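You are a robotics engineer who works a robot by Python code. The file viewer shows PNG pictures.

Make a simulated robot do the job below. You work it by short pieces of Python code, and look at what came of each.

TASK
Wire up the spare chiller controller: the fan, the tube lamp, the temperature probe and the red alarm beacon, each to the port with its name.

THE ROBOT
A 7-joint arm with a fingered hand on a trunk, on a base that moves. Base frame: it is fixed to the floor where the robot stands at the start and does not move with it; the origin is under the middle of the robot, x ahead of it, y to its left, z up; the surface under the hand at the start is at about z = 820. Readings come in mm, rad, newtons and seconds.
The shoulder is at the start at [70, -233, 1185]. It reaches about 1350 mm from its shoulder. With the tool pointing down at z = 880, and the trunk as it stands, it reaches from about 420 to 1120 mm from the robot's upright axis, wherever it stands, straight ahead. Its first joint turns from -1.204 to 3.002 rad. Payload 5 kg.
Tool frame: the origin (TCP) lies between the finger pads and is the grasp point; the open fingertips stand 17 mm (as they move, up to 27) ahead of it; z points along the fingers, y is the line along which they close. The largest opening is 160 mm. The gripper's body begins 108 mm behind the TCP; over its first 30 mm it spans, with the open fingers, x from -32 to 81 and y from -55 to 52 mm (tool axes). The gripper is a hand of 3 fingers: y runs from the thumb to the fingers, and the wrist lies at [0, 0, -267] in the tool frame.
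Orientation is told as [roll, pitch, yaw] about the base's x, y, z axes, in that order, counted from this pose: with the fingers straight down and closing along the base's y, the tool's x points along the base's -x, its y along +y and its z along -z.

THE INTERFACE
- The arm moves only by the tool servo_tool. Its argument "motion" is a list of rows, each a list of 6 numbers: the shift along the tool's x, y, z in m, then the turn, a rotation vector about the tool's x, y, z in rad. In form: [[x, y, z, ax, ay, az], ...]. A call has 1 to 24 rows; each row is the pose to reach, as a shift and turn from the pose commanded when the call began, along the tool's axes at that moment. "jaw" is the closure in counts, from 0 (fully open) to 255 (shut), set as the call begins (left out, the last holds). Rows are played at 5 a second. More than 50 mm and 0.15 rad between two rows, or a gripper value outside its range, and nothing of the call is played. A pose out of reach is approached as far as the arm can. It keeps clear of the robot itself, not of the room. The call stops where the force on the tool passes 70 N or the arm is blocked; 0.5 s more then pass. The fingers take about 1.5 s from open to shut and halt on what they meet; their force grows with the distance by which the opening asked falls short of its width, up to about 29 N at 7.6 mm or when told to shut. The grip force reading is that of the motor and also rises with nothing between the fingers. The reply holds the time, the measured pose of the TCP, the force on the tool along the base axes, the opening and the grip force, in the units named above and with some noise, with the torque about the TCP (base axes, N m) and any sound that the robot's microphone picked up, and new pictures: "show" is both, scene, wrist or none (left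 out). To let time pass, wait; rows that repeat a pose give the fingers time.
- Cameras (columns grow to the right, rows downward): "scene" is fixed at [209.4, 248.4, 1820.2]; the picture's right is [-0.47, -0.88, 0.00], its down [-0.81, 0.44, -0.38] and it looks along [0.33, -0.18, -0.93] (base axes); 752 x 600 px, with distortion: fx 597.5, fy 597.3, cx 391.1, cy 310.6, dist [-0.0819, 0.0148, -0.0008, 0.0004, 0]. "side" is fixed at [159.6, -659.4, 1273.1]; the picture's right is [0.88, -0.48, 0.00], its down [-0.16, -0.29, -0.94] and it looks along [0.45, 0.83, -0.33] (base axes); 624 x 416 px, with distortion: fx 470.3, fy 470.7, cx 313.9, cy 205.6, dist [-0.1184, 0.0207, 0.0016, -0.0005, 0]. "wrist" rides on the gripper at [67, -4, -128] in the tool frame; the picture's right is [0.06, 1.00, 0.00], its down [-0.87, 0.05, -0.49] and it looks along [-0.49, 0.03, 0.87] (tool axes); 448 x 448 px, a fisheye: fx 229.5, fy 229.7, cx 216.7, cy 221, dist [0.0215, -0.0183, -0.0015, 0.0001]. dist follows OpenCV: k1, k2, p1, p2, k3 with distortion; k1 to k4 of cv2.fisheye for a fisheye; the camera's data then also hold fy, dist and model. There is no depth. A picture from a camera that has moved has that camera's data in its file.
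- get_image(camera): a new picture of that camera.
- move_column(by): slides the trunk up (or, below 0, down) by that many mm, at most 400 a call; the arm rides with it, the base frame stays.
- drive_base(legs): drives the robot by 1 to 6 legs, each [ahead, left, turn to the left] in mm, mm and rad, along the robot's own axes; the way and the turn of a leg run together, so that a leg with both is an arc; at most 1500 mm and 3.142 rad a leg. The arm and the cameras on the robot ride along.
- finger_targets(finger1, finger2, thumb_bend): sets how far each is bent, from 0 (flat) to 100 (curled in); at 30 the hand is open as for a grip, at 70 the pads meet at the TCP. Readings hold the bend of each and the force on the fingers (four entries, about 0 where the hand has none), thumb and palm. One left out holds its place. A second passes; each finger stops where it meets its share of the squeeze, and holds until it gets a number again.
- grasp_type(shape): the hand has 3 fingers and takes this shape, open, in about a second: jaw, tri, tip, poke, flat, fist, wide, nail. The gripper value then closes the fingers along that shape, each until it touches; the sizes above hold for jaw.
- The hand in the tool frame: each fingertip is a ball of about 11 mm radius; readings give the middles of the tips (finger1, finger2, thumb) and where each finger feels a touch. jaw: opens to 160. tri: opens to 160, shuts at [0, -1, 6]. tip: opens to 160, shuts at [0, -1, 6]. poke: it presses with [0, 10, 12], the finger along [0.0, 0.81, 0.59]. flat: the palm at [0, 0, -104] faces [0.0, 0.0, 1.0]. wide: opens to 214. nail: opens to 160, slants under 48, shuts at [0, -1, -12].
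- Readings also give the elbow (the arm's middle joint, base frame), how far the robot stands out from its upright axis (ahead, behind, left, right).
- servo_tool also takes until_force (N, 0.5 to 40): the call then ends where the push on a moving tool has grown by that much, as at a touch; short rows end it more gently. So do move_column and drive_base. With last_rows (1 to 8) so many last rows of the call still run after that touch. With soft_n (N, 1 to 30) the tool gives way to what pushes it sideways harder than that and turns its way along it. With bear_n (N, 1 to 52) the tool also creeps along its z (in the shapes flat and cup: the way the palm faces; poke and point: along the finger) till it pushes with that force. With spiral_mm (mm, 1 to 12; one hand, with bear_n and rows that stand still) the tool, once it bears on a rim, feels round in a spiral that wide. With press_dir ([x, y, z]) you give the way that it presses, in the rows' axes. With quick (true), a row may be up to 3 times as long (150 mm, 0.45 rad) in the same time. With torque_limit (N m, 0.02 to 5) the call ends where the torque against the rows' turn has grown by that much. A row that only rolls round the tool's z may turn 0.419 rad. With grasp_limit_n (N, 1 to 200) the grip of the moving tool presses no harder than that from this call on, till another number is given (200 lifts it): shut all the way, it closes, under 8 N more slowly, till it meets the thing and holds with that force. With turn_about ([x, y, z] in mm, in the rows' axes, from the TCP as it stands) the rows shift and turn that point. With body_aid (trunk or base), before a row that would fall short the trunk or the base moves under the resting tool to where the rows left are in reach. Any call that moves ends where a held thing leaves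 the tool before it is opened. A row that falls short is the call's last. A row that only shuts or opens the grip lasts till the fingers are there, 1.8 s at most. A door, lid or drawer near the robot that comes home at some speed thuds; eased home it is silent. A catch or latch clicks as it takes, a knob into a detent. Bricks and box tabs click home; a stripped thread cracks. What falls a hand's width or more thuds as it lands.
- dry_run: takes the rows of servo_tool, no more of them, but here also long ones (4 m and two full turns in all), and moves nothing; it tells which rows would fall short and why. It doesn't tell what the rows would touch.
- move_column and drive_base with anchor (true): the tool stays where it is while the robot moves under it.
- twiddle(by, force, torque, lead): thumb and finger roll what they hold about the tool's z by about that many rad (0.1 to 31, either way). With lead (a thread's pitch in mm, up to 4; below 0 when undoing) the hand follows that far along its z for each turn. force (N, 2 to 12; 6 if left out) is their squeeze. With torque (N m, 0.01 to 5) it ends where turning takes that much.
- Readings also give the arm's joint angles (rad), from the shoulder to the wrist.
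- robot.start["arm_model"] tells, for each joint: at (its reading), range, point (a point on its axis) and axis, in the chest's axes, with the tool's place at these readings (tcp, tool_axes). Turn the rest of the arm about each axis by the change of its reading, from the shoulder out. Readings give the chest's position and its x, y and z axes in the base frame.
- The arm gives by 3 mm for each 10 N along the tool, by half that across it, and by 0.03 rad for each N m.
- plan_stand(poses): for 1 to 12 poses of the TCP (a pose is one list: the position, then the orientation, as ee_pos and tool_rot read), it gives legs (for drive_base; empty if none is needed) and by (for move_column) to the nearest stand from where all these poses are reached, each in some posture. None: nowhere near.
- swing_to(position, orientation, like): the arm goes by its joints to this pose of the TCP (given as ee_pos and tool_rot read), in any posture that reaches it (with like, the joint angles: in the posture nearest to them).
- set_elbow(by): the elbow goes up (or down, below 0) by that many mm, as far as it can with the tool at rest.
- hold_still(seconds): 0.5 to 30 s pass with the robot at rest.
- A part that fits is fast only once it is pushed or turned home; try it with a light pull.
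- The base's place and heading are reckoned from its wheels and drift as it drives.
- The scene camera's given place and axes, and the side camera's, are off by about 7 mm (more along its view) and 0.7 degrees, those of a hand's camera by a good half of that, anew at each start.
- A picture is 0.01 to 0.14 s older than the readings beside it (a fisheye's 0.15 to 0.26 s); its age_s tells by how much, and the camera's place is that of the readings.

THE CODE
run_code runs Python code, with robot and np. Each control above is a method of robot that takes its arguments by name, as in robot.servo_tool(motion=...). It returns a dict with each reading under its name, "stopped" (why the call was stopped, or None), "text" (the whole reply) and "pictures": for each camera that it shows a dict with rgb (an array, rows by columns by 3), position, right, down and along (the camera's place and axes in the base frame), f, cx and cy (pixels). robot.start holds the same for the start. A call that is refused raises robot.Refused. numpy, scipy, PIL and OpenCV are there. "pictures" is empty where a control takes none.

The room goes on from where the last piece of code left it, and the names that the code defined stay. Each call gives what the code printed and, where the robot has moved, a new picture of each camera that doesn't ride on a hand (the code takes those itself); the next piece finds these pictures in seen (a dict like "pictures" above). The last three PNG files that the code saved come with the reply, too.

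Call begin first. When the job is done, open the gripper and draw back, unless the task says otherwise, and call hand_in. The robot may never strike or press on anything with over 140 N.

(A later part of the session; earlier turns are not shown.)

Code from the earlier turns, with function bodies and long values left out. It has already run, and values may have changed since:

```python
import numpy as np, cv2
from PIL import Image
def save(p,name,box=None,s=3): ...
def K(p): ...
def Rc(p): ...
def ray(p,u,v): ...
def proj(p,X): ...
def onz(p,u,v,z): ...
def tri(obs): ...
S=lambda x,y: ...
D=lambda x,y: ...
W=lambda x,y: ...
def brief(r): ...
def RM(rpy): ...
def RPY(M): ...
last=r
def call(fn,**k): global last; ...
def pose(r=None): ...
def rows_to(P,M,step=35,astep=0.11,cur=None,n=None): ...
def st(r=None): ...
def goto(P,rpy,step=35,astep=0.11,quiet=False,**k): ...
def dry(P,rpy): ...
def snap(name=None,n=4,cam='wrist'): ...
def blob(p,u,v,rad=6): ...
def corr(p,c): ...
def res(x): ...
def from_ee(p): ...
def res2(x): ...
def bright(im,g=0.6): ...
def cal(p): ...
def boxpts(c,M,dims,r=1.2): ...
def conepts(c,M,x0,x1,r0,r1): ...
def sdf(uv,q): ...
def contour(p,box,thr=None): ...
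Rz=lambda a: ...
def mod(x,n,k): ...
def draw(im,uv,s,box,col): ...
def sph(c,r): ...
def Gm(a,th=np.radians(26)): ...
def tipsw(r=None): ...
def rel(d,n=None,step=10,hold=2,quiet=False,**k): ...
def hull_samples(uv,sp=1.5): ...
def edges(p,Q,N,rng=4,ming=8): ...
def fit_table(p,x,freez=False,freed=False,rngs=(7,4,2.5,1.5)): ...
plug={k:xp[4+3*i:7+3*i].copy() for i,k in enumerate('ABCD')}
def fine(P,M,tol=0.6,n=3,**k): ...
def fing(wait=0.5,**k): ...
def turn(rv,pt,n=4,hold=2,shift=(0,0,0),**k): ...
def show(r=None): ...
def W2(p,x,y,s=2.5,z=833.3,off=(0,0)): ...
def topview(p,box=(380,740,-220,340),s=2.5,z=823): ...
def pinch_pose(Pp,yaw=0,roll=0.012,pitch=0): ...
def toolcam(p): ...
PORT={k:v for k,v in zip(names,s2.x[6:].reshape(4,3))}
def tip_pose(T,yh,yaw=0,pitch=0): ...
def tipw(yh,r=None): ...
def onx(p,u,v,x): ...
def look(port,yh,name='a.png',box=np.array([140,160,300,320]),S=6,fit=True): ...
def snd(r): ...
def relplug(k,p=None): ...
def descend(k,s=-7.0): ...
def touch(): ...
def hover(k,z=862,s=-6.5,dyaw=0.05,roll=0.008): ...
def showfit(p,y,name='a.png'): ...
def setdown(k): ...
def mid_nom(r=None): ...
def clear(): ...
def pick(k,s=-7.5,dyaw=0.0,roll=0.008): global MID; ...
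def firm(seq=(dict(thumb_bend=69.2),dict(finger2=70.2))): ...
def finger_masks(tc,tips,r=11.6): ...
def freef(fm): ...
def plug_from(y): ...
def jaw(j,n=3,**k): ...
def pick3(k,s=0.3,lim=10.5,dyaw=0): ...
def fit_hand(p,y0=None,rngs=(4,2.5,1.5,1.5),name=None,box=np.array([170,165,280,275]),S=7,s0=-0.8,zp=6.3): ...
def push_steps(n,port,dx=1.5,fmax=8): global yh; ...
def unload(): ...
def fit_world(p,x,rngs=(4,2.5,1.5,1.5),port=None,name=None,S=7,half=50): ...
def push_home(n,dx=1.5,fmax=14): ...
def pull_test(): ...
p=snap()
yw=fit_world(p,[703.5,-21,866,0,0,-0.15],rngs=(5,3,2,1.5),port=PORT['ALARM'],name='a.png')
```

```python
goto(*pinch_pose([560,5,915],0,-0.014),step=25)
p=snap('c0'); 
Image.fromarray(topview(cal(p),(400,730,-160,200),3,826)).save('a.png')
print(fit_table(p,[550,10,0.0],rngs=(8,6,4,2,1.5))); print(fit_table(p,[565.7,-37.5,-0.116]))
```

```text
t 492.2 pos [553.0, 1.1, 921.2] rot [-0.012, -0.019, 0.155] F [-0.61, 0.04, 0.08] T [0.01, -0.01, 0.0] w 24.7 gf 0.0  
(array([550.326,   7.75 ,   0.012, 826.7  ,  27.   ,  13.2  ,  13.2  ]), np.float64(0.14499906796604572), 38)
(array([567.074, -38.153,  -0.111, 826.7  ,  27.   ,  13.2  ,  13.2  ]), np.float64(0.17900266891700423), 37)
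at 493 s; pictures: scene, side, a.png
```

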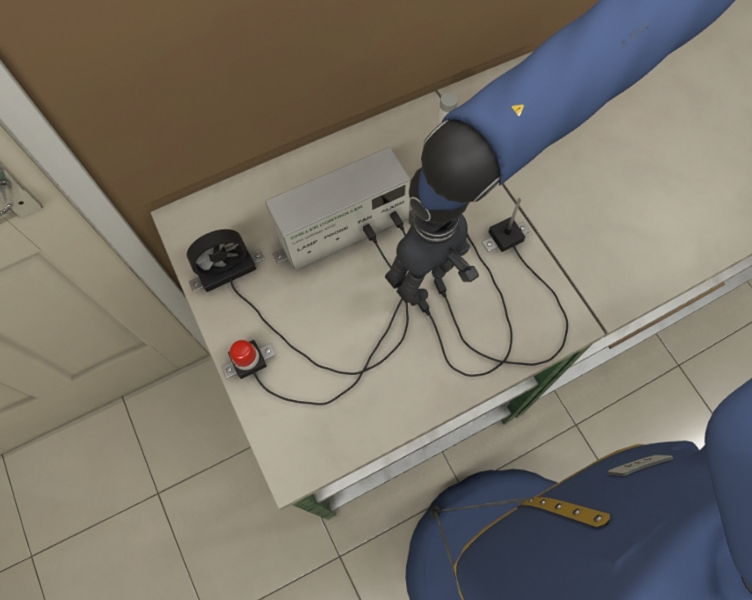

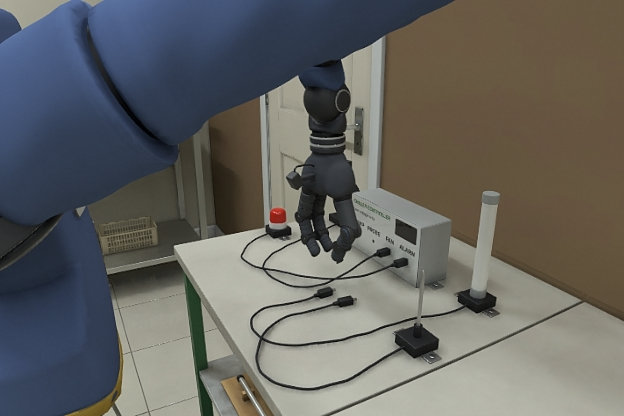

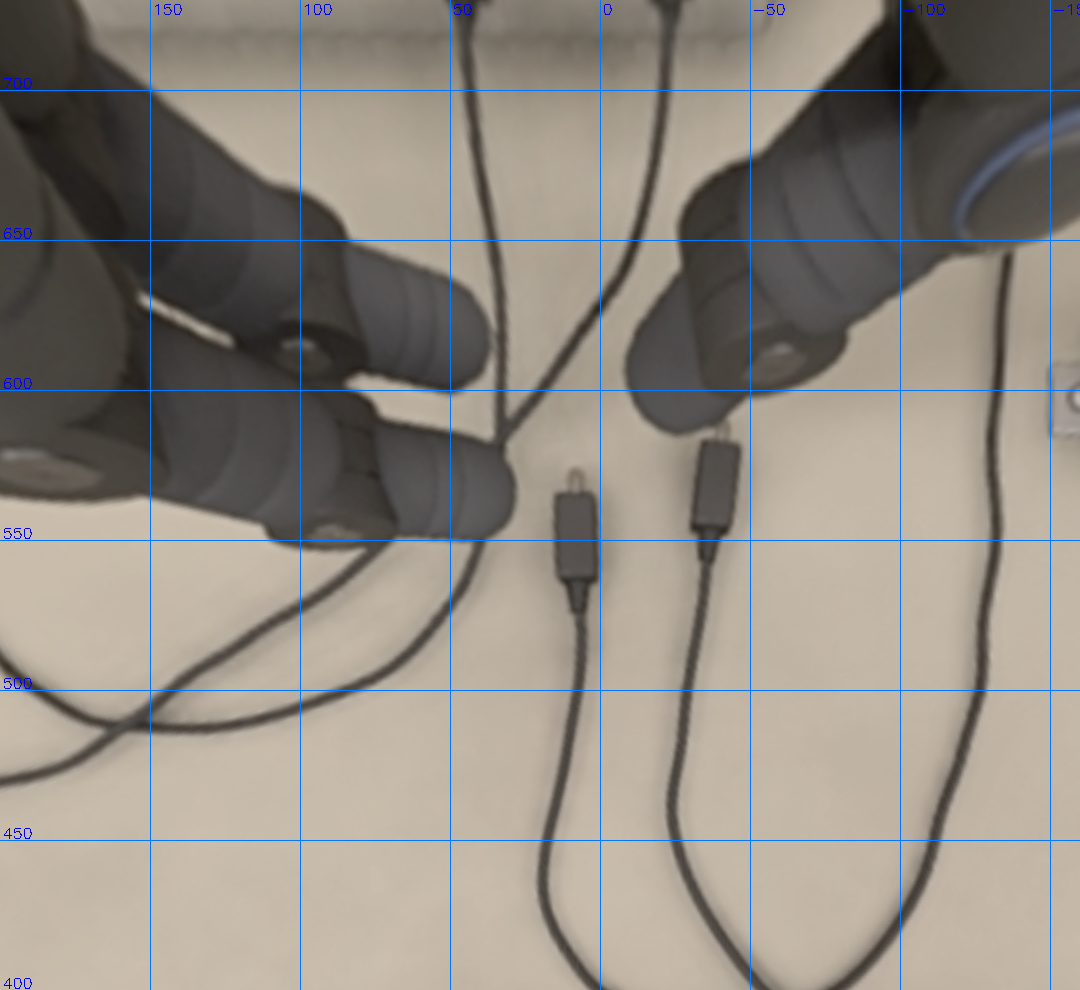

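```python
plug['C']=np.array([550.3,7.8,0.012]); plug['D']=np.array([566.5,-38,-0.113])
jaw(221,2)
p=hover('C',z=856,s=-0.3,dyaw=0,roll=-0.014)
p=descend('C',s=-0.3)
touch()
p=snap(); f=fit_table(p,plug['C'],rngs=(3,2,1.5)); plug['C']=f[0][:3]; print(f,relplug('C')); showfit(p,plug['C'])
```

```text
t 493.6 pos [553.0, 1.3, 921.3] rot [-0.013, -0.018, 0.158] F [-0.11, 0.22, 0.1] T [0.0, -0.01, 0.01] w 20.3 gf 0.2  
  tips [[14.8, 19.3, 6.6], [-14.2, 20.3, 6.0], [-0.3, -21.8, 4.9]] ff [0.0, 0.0, 0.0, 0.0, 0.0, 0.0] touch None bend [65.0, 65.0, 65.0]
t 495.0 pos [541.5, 8.6, 861.3] rot [-0.013, -0.015, 0.166] F [-0.24, -0.03, -0.13] T [-0.02, 0.02, 0.0] w 21.0 gf 0.1  
(array([549.926,   7.908,   0.009, 826.7  ,  27.   ,  13.2  ,  13.2  ]), np.float64(0.1922104675347123), 51)
t 496.7 pos [542.8, 9.5, 845.5] rot [-0.013, -0.015, 0.166] F [0.22, -0.24, -0.16] T [0.01, 0.01, 0.0] w 21.0 gf 0.0  
fit [550.362   8.578   0.022] rms 0.24 55 mid in plug [  0.215   1.014 840.227]
t 498.1 pos [542.9, 8.0, 846.6] rot [-0.013, -0.015, 0.166] F [0.37, -0.17, 0.16] T [0.02, 0.02, -0.01] w 21.0 gf 0.2  
fit [550.811   8.202   0.016] rms 0.27 55 mid in plug [ -0.257  -0.002 841.127]
t 501.6 pos [541.3, 7.6, 839.6] rot [-0.013, -0.015, 0.166] F [0.4, -0.1, 0.3] T [0.02, 0.02, 0.02] w 21.5 gf 0.0 STOP stopped in row 13: the force on the tool changed by as much as was asked; the commanded pose now lies on the row's line, as far along as the tool got
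t 502.1 pos [541.3, 7.6, 839.6] rot [-0.013, -0.015, 0.166] F [-0.07, -0.48, 0.26] T [0.01, 0.01, 0.01] w 21.5 gf 0.0  
  tips [[15.2, 21.1, 6.0], [-15.4, 21.3, 7.2], [0.3, -22.7, 5.2]] ff [0.2, 0.2, 0.0, 0.0, 0.0, 0.0] touch None bend [65.0, 65.0, 65.0]
[[522.9, 25.8, 833.1], [553.1, 31.1, 832.4], [544.8, -14.9, 834.7]]
(array([549.423,   8.046,   0.015, 826.7  ,  27.   ,  13.2  ,  13.2  ]), np.float64(0.25492069521107347), 56) [ -0.473  -0.243 834.227]
at 503 s; pictures: scene, side, a.png
```

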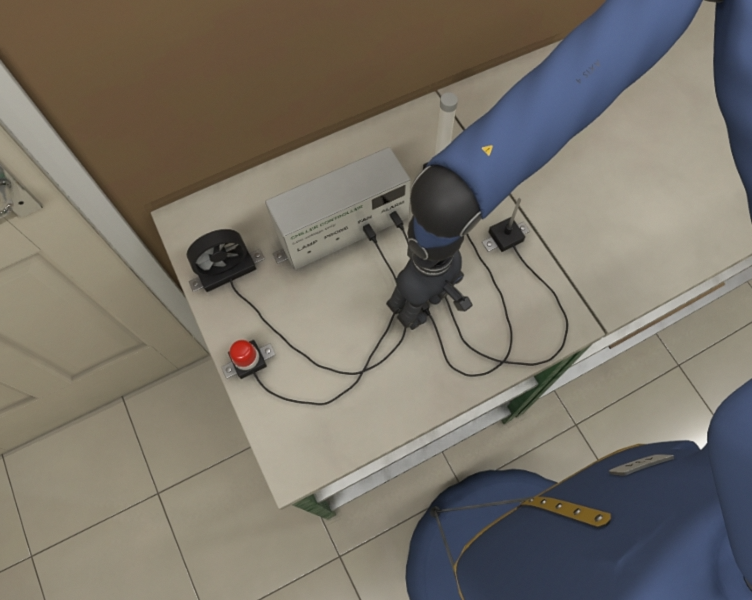

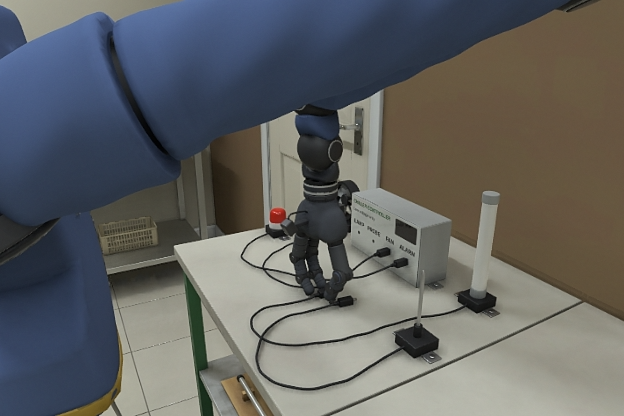

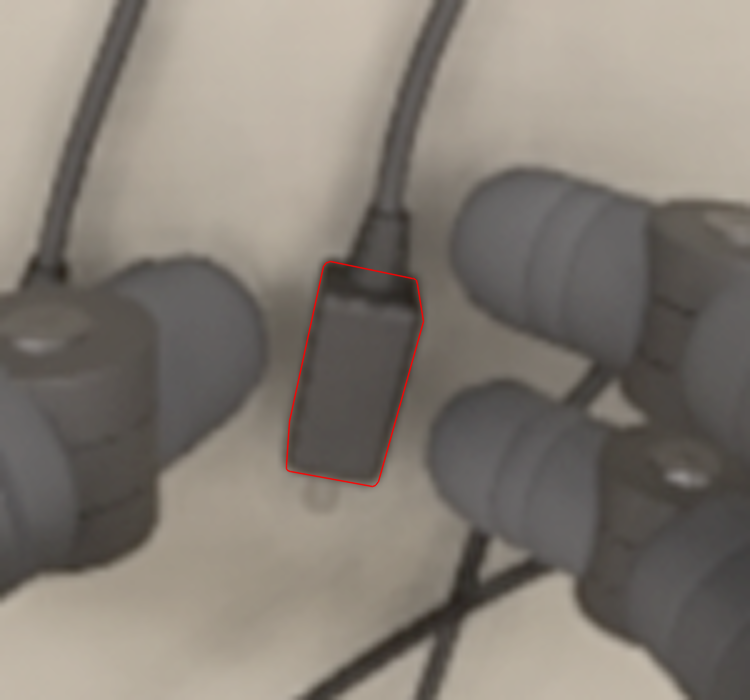

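```python
rel([0,0,-0.4],n=1); show()
jaw(255,8,grasp_limit_n=7); jaw(255,6,grasp_limit_n=10.5)
rel([0,0,7],n=4); show()
p=snap(); yh,_=fit_hand(p,name='b.png')
```

```text
t 503.3 pos [542.5, 9.2, 838.0] rot [-0.013, -0.015, 0.166] F [0.24, -0.43, -0.13] T [0.01, 0.02, 0.01] w 21.5 gf 0.1  
  tips [[15.2, 21.1, 6.0], [-15.4, 21.3, 7.2], [0.3, -22.7, 5.2]] ff [0.0, 0.0, 0.0, 0.0, 0.1, 0.0] touch None bend [65.0, 65.0, 65.0]
t 505.5 pos [542.5, 8.9, 838.3] rot [-0.013, -0.015, 0.166] F [0.13, 0.03, 1.51] T [0.0, 0.01, 0.0] w 5.9 gf 6.8  
  tips [[15.3, 13.6, 5.3], [-15.1, 12.4, 6.8], [-0.1, -16.1, 4.2]] ff [2.6, 5.8, 0.0, 0.1, 8.1, 0.0] touch [[15.0, 5.2, 10.4], [-13.4, 5.5, 7.8], [-1.4, -7.0, 5.4]] bend [68.0, 68.0, 68.0]
t 506.8 pos [542.5, 8.9, 838.2] rot [-0.013, -0.015, 0.166] F [0.32, -0.1, 1.93] T [-0.01, 0.04, -0.05] w 5.8 gf 10.5  
  tips [[15.3, 13.6, 5.3], [-15.1, 12.4, 6.8], [-0.1, -16.1, 4.2]] ff [3.9, 6.7, 0.1, 0.1, 10.8, 0.0] touch [[15.1, 6.1, 10.4], [-14.2, 5.9, 7.7], [-1.8, -8.1, 5.4]] bend [69.0, 68.0, 68.0]
t 508.3 pos [541.1, 6.6, 847.7] rot [-0.018, -0.01, 0.165] F [0.14, -0.22, -0.36] T [-0.01, -0.02, -0.01] w 5.4 gf 10.4  
  tips [[14.9, 13.1, 5.9], [-15.0, 14.3, 6.7], [-0.1, -14.5, 5.2]] ff [2.8, 6.8, 0.0, 0.0, 10.3, 0.0] touch [[15.0, 6.5, 11.3], [-13.6, 5.6, 6.9], [-1.6, -7.2, 5.7]] bend [69.0, 68.0, 68.0]
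inhand ypr deg [-1.3 -2.9 -2.7] pinch in plug [-0.3  1.3  6.3] f2 in plug [ 4.4 16.8  6.1] tip(tool) [-29.4  -5.6  11.4] grow 0.38 rms 0.18 48 12 12
at 509 s; pictures: scene, side, b.png
```

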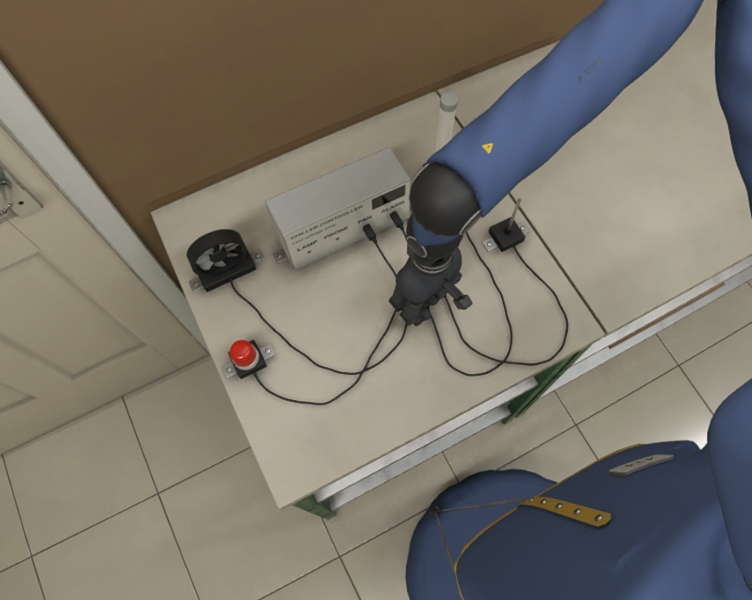

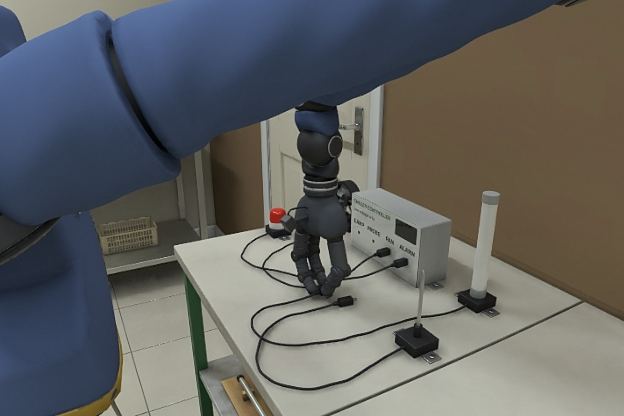

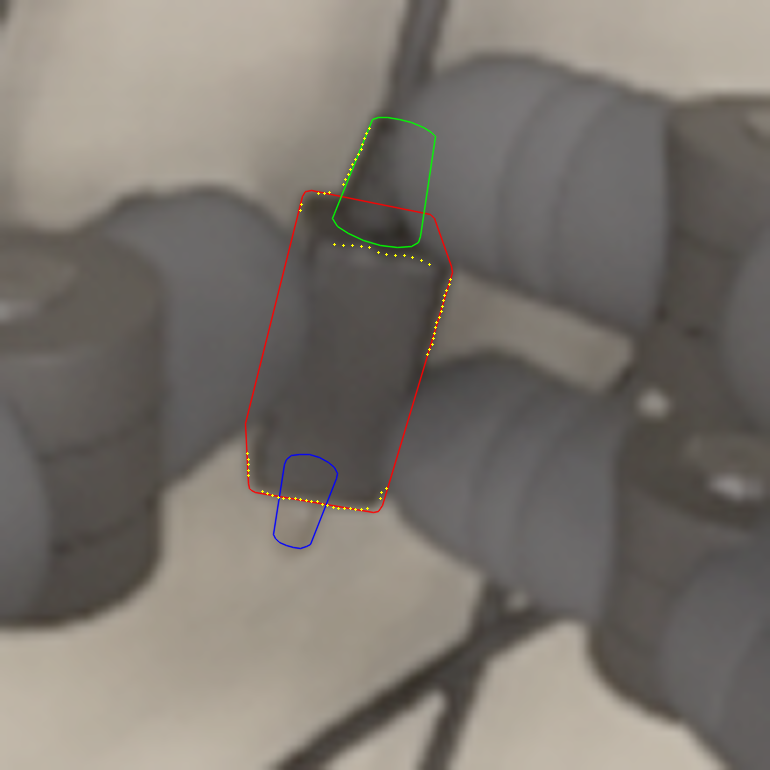

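```python
rel([0,0,45],step=8); show()
goto(*tip_pose([590,149,885],yh),step=10,astep=0.05); show()
goto(*tip_pose([660,149,878],yh),step=10,astep=0.05); show()
p=snap(); yh,_=fit_hand(p,yh,name='b.png')
goto(*tip_pose(PORT['LAMP']-[20,0,0],yh),step=8,astep=0.05,until_force=3); show()
yh,H,p=look('LAMP',yh)
```

```text
t 510.4 pos [541.6, 7.2, 891.5] rot [-0.018, -0.01, 0.167] F [0.06, 0.0, 0.39] T [0.02, -0.01, -0.02] w 5.4 gf 10.7  
  tips [[14.5, 12.1, 5.9], [-15.0, 14.3, 6.7], [-0.1, -14.5, 5.2]] ff [2.6, 6.9, 0.0, 0.1, 10.2, 0.0] touch [[15.1, 5.6, 11.2], [-13.6, 6.1, 5.9], [-2.0, -6.2, 5.3]] bend [69.0, 68.0, 68.0]
t 514.0 pos [561.7, 149.7, 896.8] rot [0.004, 0.026, 0.181] F [0.15, 0.26, -0.18] T [0.02, 0.01, -0.02] w 4.9 gf 10.7  
  tips [[15.0, 9.9, 4.6], [-15.0, 14.3, 6.7], [-0.1, -14.5, 5.2]] ff [2.8, 7.4, 0.1, 0.0, 9.6, 0.0] touch [[13.9, 6.6, 14.2], [-12.6, 6.2, 5.5], [-2.4, -6.3, 6.2]] bend [71.0, 68.0, 68.0]
t 516.1 pos [628.2, 150.9, 891.4] rot [0.004, 0.028, 0.181] F [0.43, -0.15, -0.11] T [0.01, -0.01, 0.01] w 4.9 gf 10.8  
  tips [[15.0, 9.9, 4.6], [-15.0, 14.3, 6.7], [-0.1, -14.5, 5.2]] ff [2.8, 7.3, 0.0, 0.1, 9.5, 0.1] touch [[14.0, 6.5, 14.3], [-13.3, 6.1, 5.7], [-2.4, -6.0, 6.1]] bend [71.0, 68.0, 68.0]
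inhand ypr deg [-3.  -7.7 -5.7] pinch in plug [-0.5  1.1  6.3] f2 in plug [ 3.7 16.8  6.6] tip(tool) [-29.8  -6.6   9.4] grow 0.19 rms 0.19 45 8 6
t 519.1 pos [670.6, 147.0, 877.5] rot [0.028, 0.113, 0.211] F [0.09, -0.05, 0.05] T [0.03, -0.04, 0.0] w 4.9 gf 10.3  
  tips [[15.0, 9.9, 4.6], [-15.0, 14.3, 6.7], [-0.1, -14.5, 5.2]] ff [2.8, 7.3, 0.0, 0.0, 9.5, 0.0] touch [[13.8, 6.9, 14.4], [-13.0, 5.3, 6.3], [-1.8, -6.3, 5.7]] bend [71.0, 68.0, 68.0]
inhand ypr deg [-2.9 -8.1 -5.9] pinch in plug [-0.5  1.1  6.3] f2 in plug [ 3.7 16.7  6.6] tip(tool) [-29.8  -6.5   9.3] grow 0.21 rms 0.23 46 8 6
tip [699.8 147.  864.6] axis [1.    0.002 0.007]
at 520 s; pictures: scene, side, b.png, a.png
```

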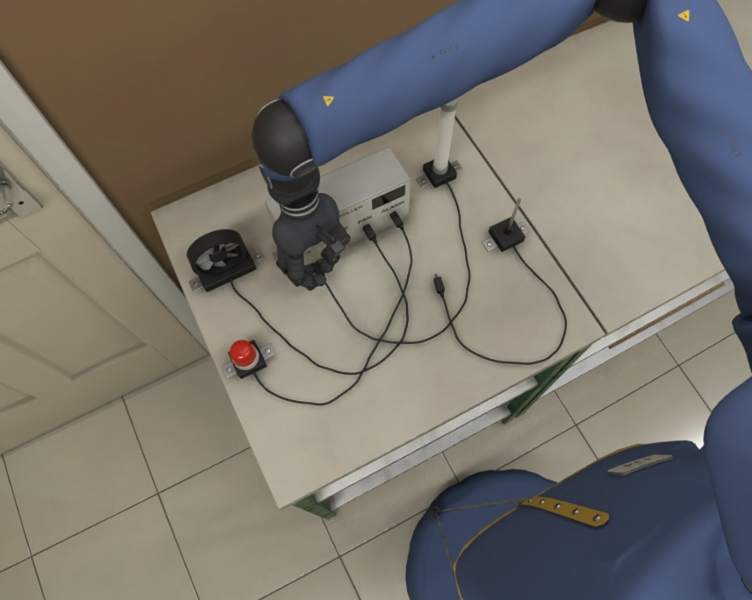

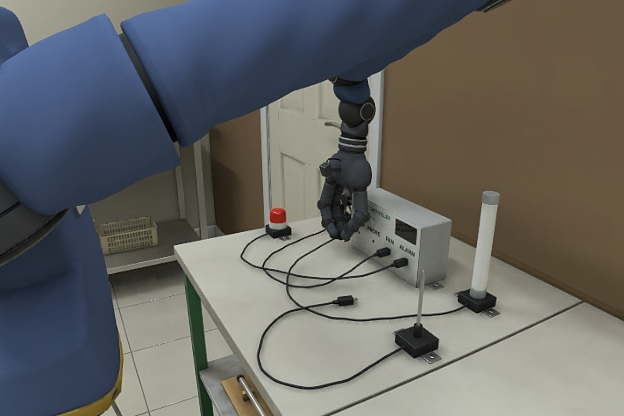

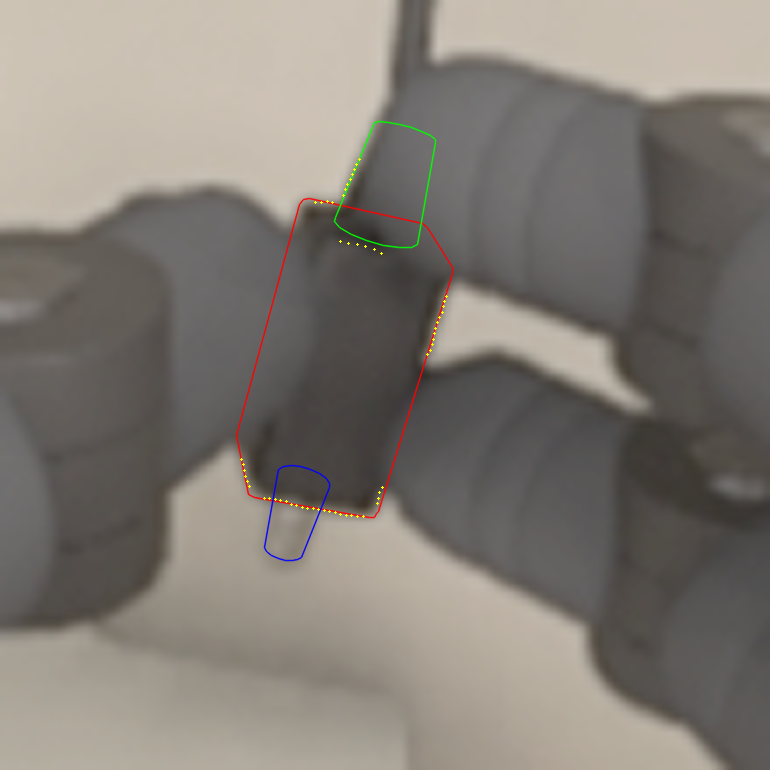

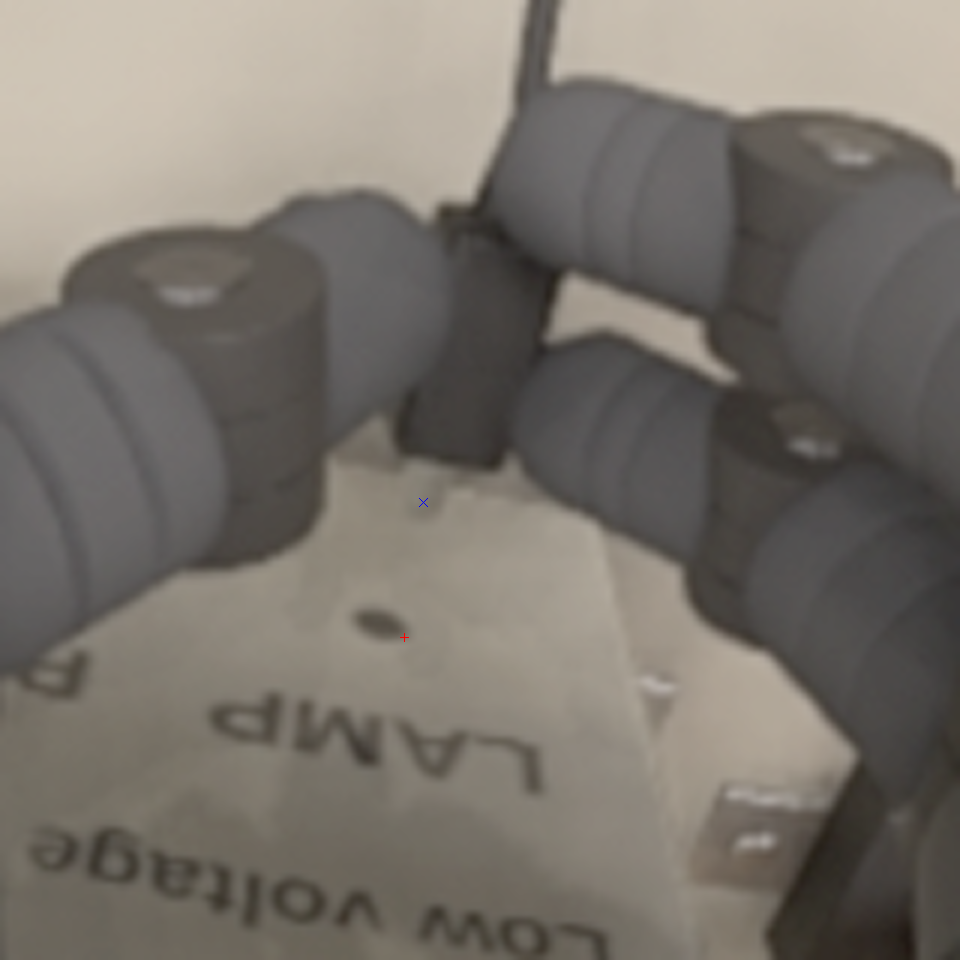

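```python
print(yh, PORT, plug)
yh,H,p=look('C',yh) if 'C' in PORT else look('LAMP',yh)
```

```text
[-8.431 -2.029 11.995 -0.05  -0.141 -0.102] {'ALARM': array([717.6, -20.8, 865.9]), 'FAN': array([717.953,  35.528, 865.61 ]), 'PROBE': array([718.266,  92.229, 865.64 ]), 'LAMP': array([718.752, 149.329, 865.672])} {'A': array([635.816, 112.631,  -0.048]), 'B': array([564.49 ,  75.653,  -0.041]), 'C': array([549.423,   8.046,   0.015]), 'D': array([566.5  , -38.   ,  -0.113])}
inhand ypr deg [-2.6 -8.  -5. ] pinch in plug [-0.5  1.1  6.3] f2 in plug [ 3.8 16.7  6.4] tip(tool) [-29.8  -6.4   9.3] grow 0.23 rms 0.22 46 8 6
tip [699.8 147.1 864.6] axis [1.    0.006 0.006]
at 520 s; pictures: scene, side, a.png
```

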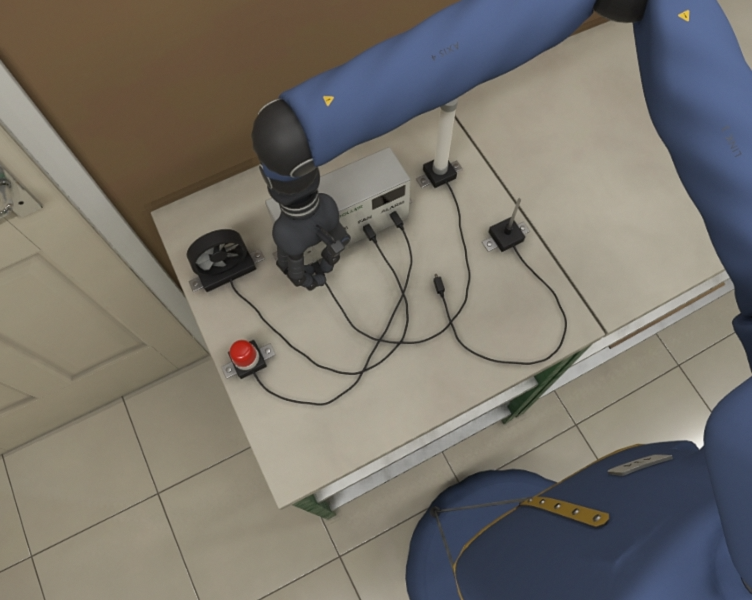

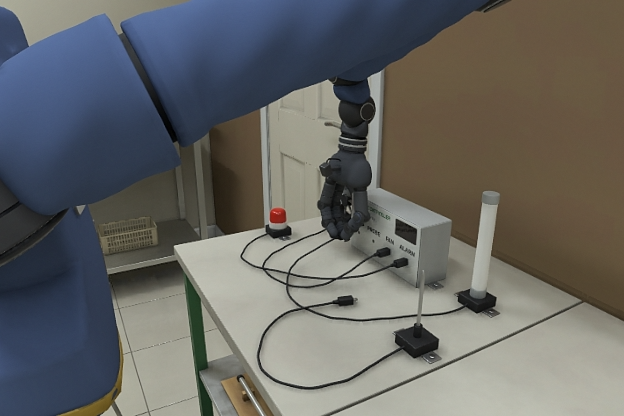

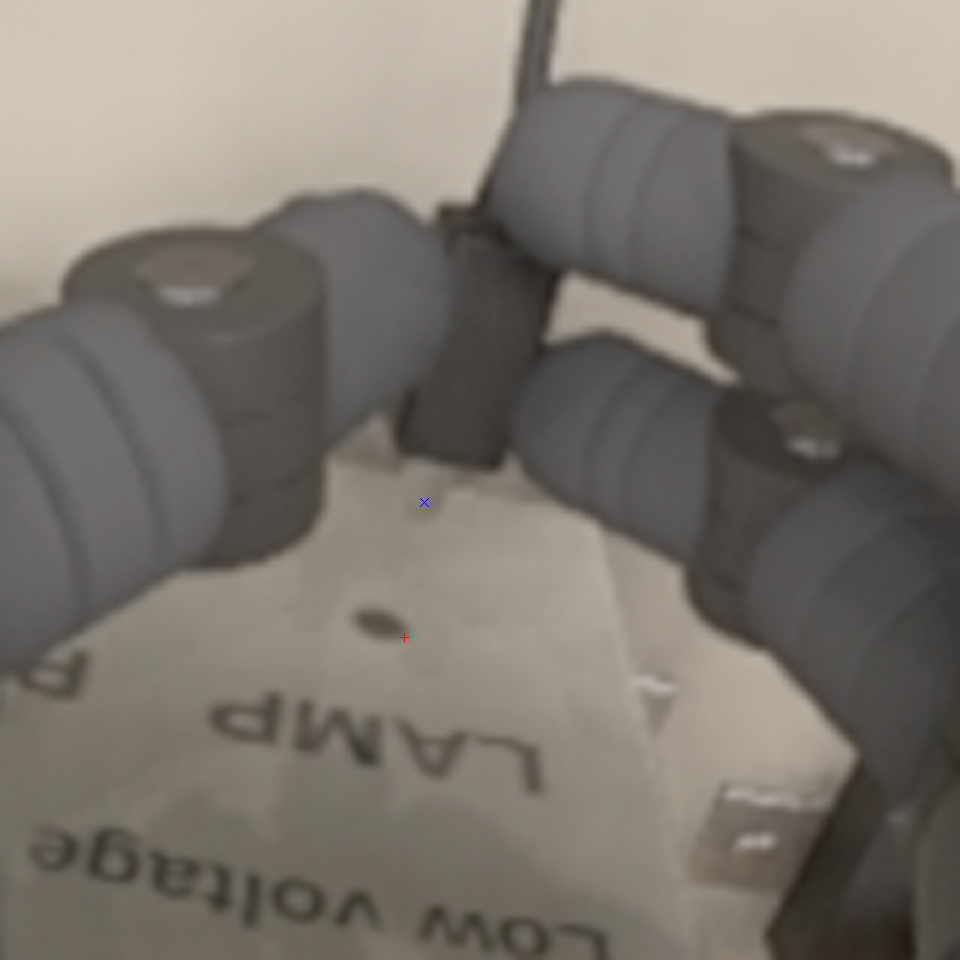

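```python
pc=cal(p)
q=proj(pc,PORT['LAMP']); print(q)
b=blob(p,q[0]-4.5,q[1]-2,6); print(b, onx(pc,*b,718.75), onx(pc,*b,717.5))
```

```text
[206.9   265.815]
[202.885 263.574] [718.75  146.189 863.719] [717.5  145.9  865.64]
at 520 s; pictures: none, as the robot has not moved
```

```python
PORT['LAMP']=np.array([717.6,146.0,865.65])
goto(*tip_pose(PORT['LAMP']-[12,0,0],yh,yaw=-0.04,pitch=-0.055),step=4,astep=0.03,until_force=2.5)
goto(*tip_pose(PORT['LAMP']-[5,0,0],yh,yaw=-0.04,pitch=-0.055),step=2,astep=0.03,until_force=2.5); show()
yh,H,p=look('LAMP',yh,box=np.array([165,185,265,285]),S=9)
```

```text
t 521.3 pos [675.0, 148.0, 877.1] rot [0.015, 0.076, 0.163] F [0.16, -0.02, -0.51] T [0.0, -0.03, 0.0] w 4.9 gf 10.3  
t 522.7 pos [682.9, 148.4, 876.2] rot [0.009, 0.068, 0.165] F [0.2, 0.4, 0.1] T [-0.05, -0.02, 0.03] w 4.9 gf 10.8  
  tips [[15.0, 9.9, 4.6], [-15.0, 14.3, 6.7], [-0.1, -14.5, 5.2]] ff [2.7, 7.3, 0.0, 0.0, 9.5, 0.0] touch [[13.4, 5.7, 13.7], [-13.0, 5.8, 5.7], [-2.0, -5.7, 6.5]] bend [71.0, 68.0, 68.0]
inhand ypr deg [-2.8 -7.9 -6. ] pinch in plug [-0.6  1.   6.3] f2 in plug [ 3.7 16.7  6.7] tip(tool) [-29.9  -6.5   9.3] grow 0.24 rms 0.22 46 8 6
tip [712.7 146.9 864.8] axis [ 0.998 -0.04   0.052]
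at 523 s; pictures: scene, side, a.png
```

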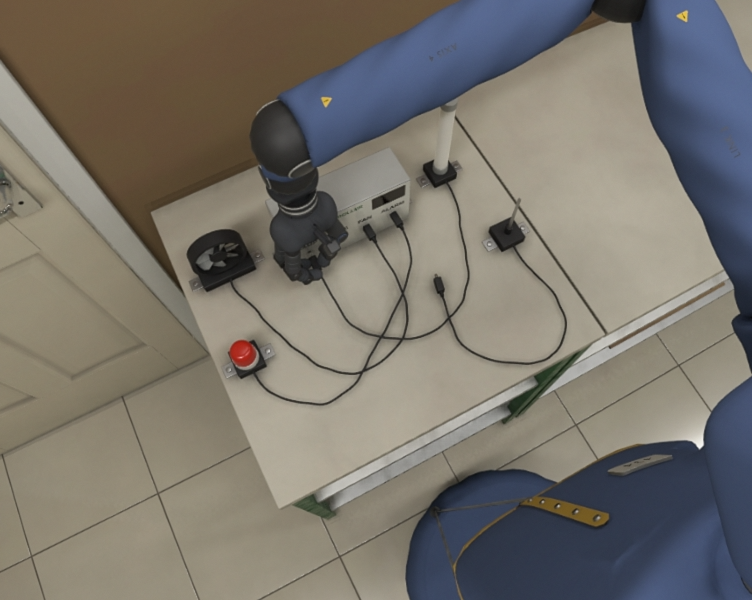

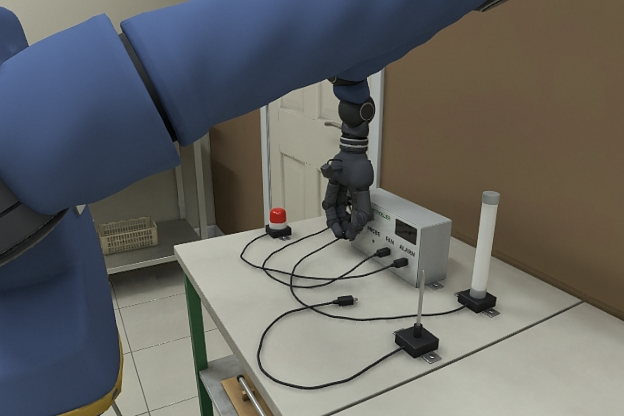

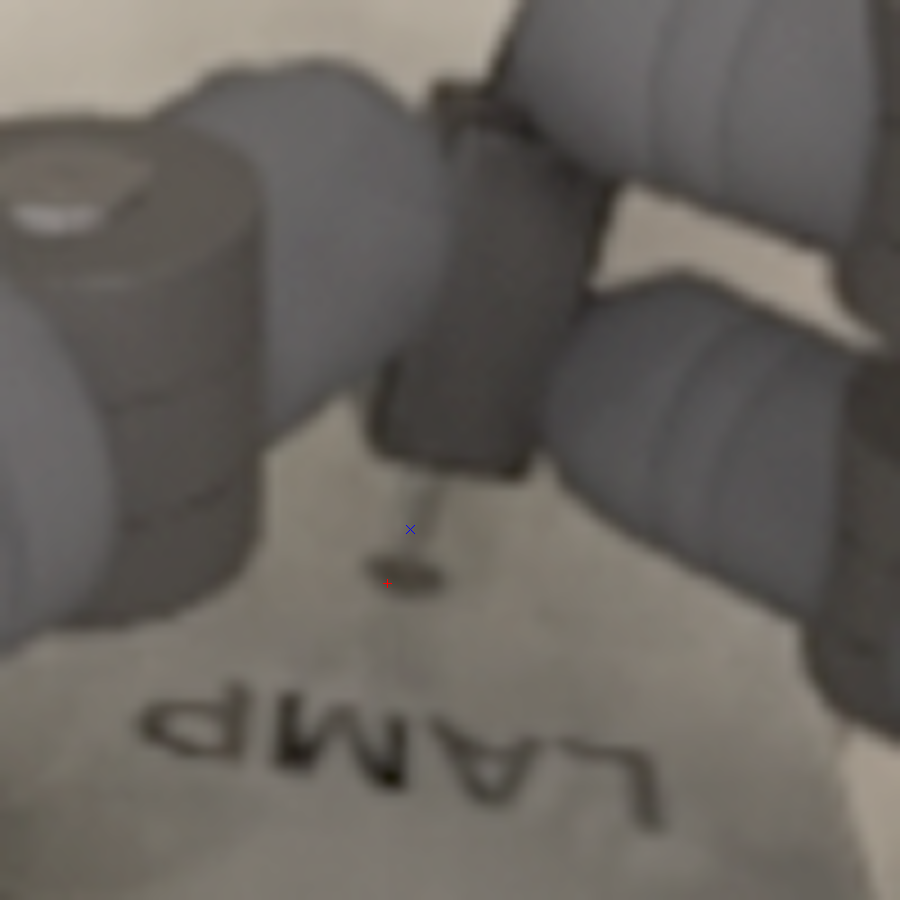

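```python
pc=cal(p); q=proj(pc,PORT['LAMP']); b=blob(p,165+405/9,185+575/9,5); print(q,b,onx(pc,*b,717.6))
T,ax=tipw(yh); print(proj(pc,T), proj(pc,T+[717.6-T[0],0,0]))
for d in ([1,0,0],[0,1,0],[0,0,1]): print(d, proj(pc,PORT['LAMP']+d)-q)
im=cv2.resize(bright(p['rgb'],.6)[225:265,190:230],None,fx=20,fy=20,interpolation=cv2.INTER_CUBIC).astype(float)
im=np.clip((im-60)*2.5,0,255).astype(np.uint8); Image.fromarray(im).save('a.png')
```

```text
[207.523 249.33 ] [209.755 248.278] [717.6   147.665 863.675]
[210.084 243.332] [208.712 248.904]
[1, 0, 0] [-0.273  1.122]
[0, 1, 0] [1.34  0.238]
[0, 0, 1] [-0.012  0.743]
at 523 s; pictures: a.png
```

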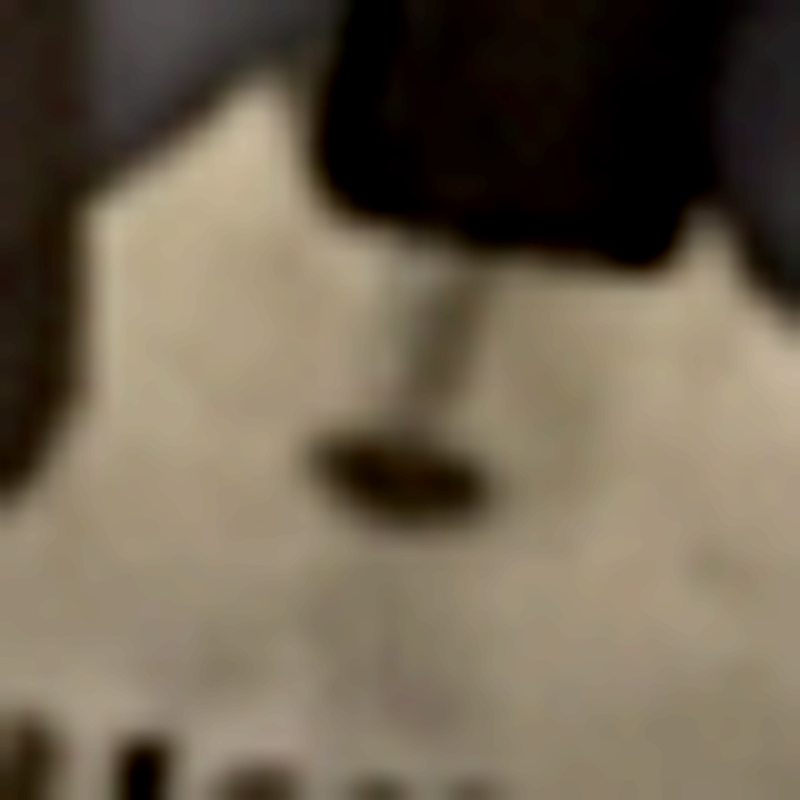

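```python
rel([1.5,0.8,0.2],n=3,until_force=2.5)
r=rel([5,0,0],n=10,hold=0,until_force=2.5); show()
p=snap(); st(); yh,im=fit_hand(p,yh,rngs=(2.5,1.5,1.5),name='b.png'); T,ax=tipw(yh); print(T,ax)
im=cv2.resize(bright(p['rgb'],.6)[215:265,185:235],None,fx=16,fy=16,interpolation=cv2.INTER_CUBIC).astype(float)
im=np.clip((im-40)*2,0,255).astype(np.uint8); Image.fromarray(im).save('a.png')
```

```text
t 524.4 pos [684.0, 149.5, 877.2] rot [0.009, 0.068, 0.165] F [0.19, 0.19, 0.11] T [0.02, -0.01, -0.01] w 4.9 gf 10.1  
t 526.7 pos [687.5, 149.2, 876.6] rot [0.012, 0.07, 0.165] F [-1.9, -0.1, -1.7] T [-0.03, 0.08, 0.02] w 4.7 gf 10.8 STOP stopped in row 9: the force on the tool changed by as much as was asked; the commanded pose now lies on the row's line, as far along as the tool got
  tips [[15.0, 9.9, 4.6], [-15.0, 14.3, 6.7], [-0.1, -14.5, 5.2]] ff [3.4, 6.9, 0.0, 0.0, 8.7, 0.0] touch [[14.4, 6.1, 13.6], [-12.8, 6.5, 6.7], [-1.2, -6.1, 5.2]] bend [71.0, 68.0, 68.0]
t 527.2 pos [687.5, 149.2, 876.6] rot [0.012, 0.07, 0.165] F [-0.64, 0.35, -1.78] T [0.0, 0.05, 0.03] w 4.7 gf 10.6  
inhand ypr deg [-1.7 -6.3 -6. ] pinch in plug [-0.1  0.9  6.3] f2 in plug [ 4.5 16.4  6.8] tip(tool) [-29.4  -5.8  10. ] grow 0.23 rms 0.15 44 9 5
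[716.671 148.337 864.46 ] [ 1.    -0.022  0.022]
at 527 s; pictures: scene, side, b.png, a.png
```

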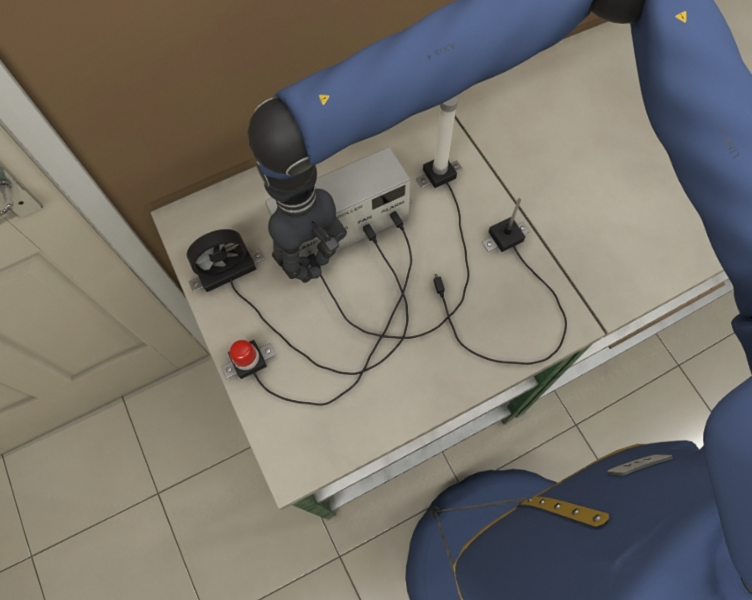

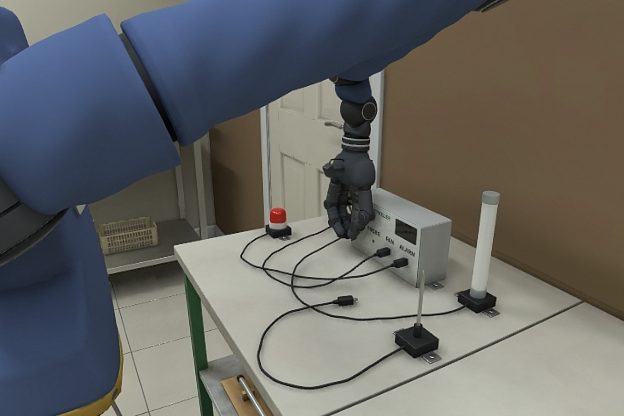

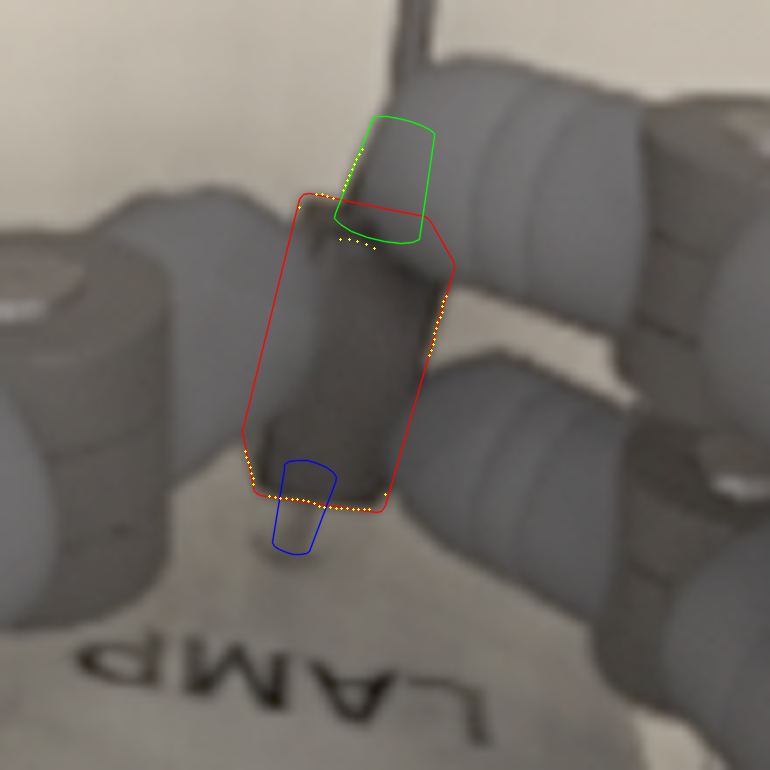

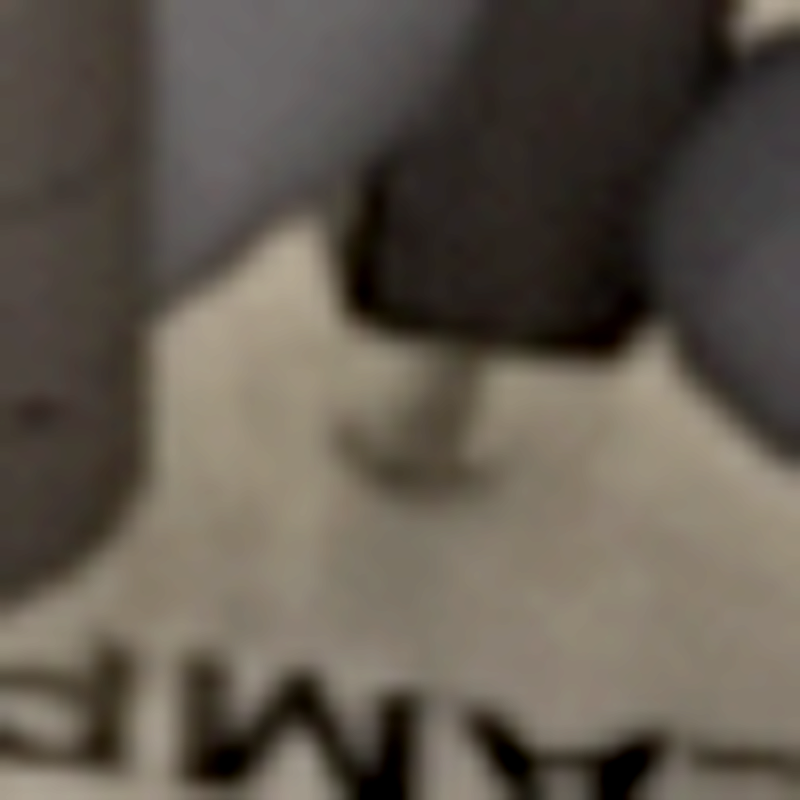

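```python
PORT['LAMP']=np.array([716.3,148.0,864.4])
push_steps(3,'LAMP',fmax=8)
```

```text
t 528.5 pos [688.8, 148.5, 876.4] rot [0.01, 0.07, 0.165] F [-2.98, -0.06, -0.31] T [0.02, 0.03, 0.0] w 4.7 gf 10.3  
  tips [[15.0, 9.9, 4.6], [-15.0, 14.3, 6.7], [-0.1, -14.5, 5.2]] ff [3.6, 6.8, 0.0, 0.0, 9.4, 0.0] touch [[13.8, 6.1, 14.8], [-14.0, 6.1, 6.0], [-2.0, -5.7, 5.1]] bend [71.0, 68.0, 68.0]
inhand ypr deg [-2.  -7.6 -6.4] pinch in plug [0.1 0.8 6.3] f2 in plug [ 4.5 16.4  6.8] tip(tool) [-29.3  -5.9   9.5] grow 0.24 rms 0.17 44 8 5
   depth 1.7 [718.  147.5 864.8] [ 0.999 -0.027  0.045]
t 530.3 pos [689.1, 148.4, 876.3] rot [0.01, 0.07, 0.165] F [-4.55, -0.1, -0.12] T [0.02, 0.04, 0.0] w 4.7 gf 10.4  
  tips [[15.0, 9.9, 4.6], [-15.0, 14.3, 6.7], [-0.1, -14.5, 5.2]] ff [3.5, 6.9, 0.1, 0.0, 9.9, 0.0] touch [[13.8, 5.7, 14.9], [-12.2, 6.0, 6.5], [-1.5, -6.1, 6.1]] bend [70.0, 68.0, 69.0]
inhand ypr deg [-2.1 -7.4 -6.2] pinch in plug [0.1 0.8 6.3] f2 in plug [ 4.5 16.4  6.7] tip(tool) [-29.3  -5.9   9.6] grow 0.25 rms 0.16 44 8 5
   depth 1.9 [718.2 147.4 864.6] [ 0.999 -0.029  0.042]
t 532.1 pos [690.8, 147.7, 875.7] rot [0.01, 0.07, 0.167] F [-8.06, 0.55, 0.18] T [-0.06, 0.01, -0.03] w 4.6 gf 10.2  
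  tips [[15.0, 9.9, 4.6], [-15.0, 14.3, 6.7], [-0.1, -14.5, 5.2]] ff [3.7, 7.3, 0.0, 0.1, 10.8, 0.0] touch [[13.9, 5.4, 15.6], [-13.1, 5.8, 6.0], [-2.5, -6.5, 6.8]] bend [70.0, 68.0, 69.0]
inhand ypr deg [-2.  -7.1 -6.2] pinch in plug [0.2 0.8 6.3] f2 in plug [ 4.7 16.4  6.8] tip(tool) [-29.2  -5.8   9.8] grow 0.30 rms 0.16 44 7 5
   depth 3.5 [719.8 146.8 863.8] [ 0.999 -0.025  0.035]
at 533 s; pictures: scene, side, a.png
```

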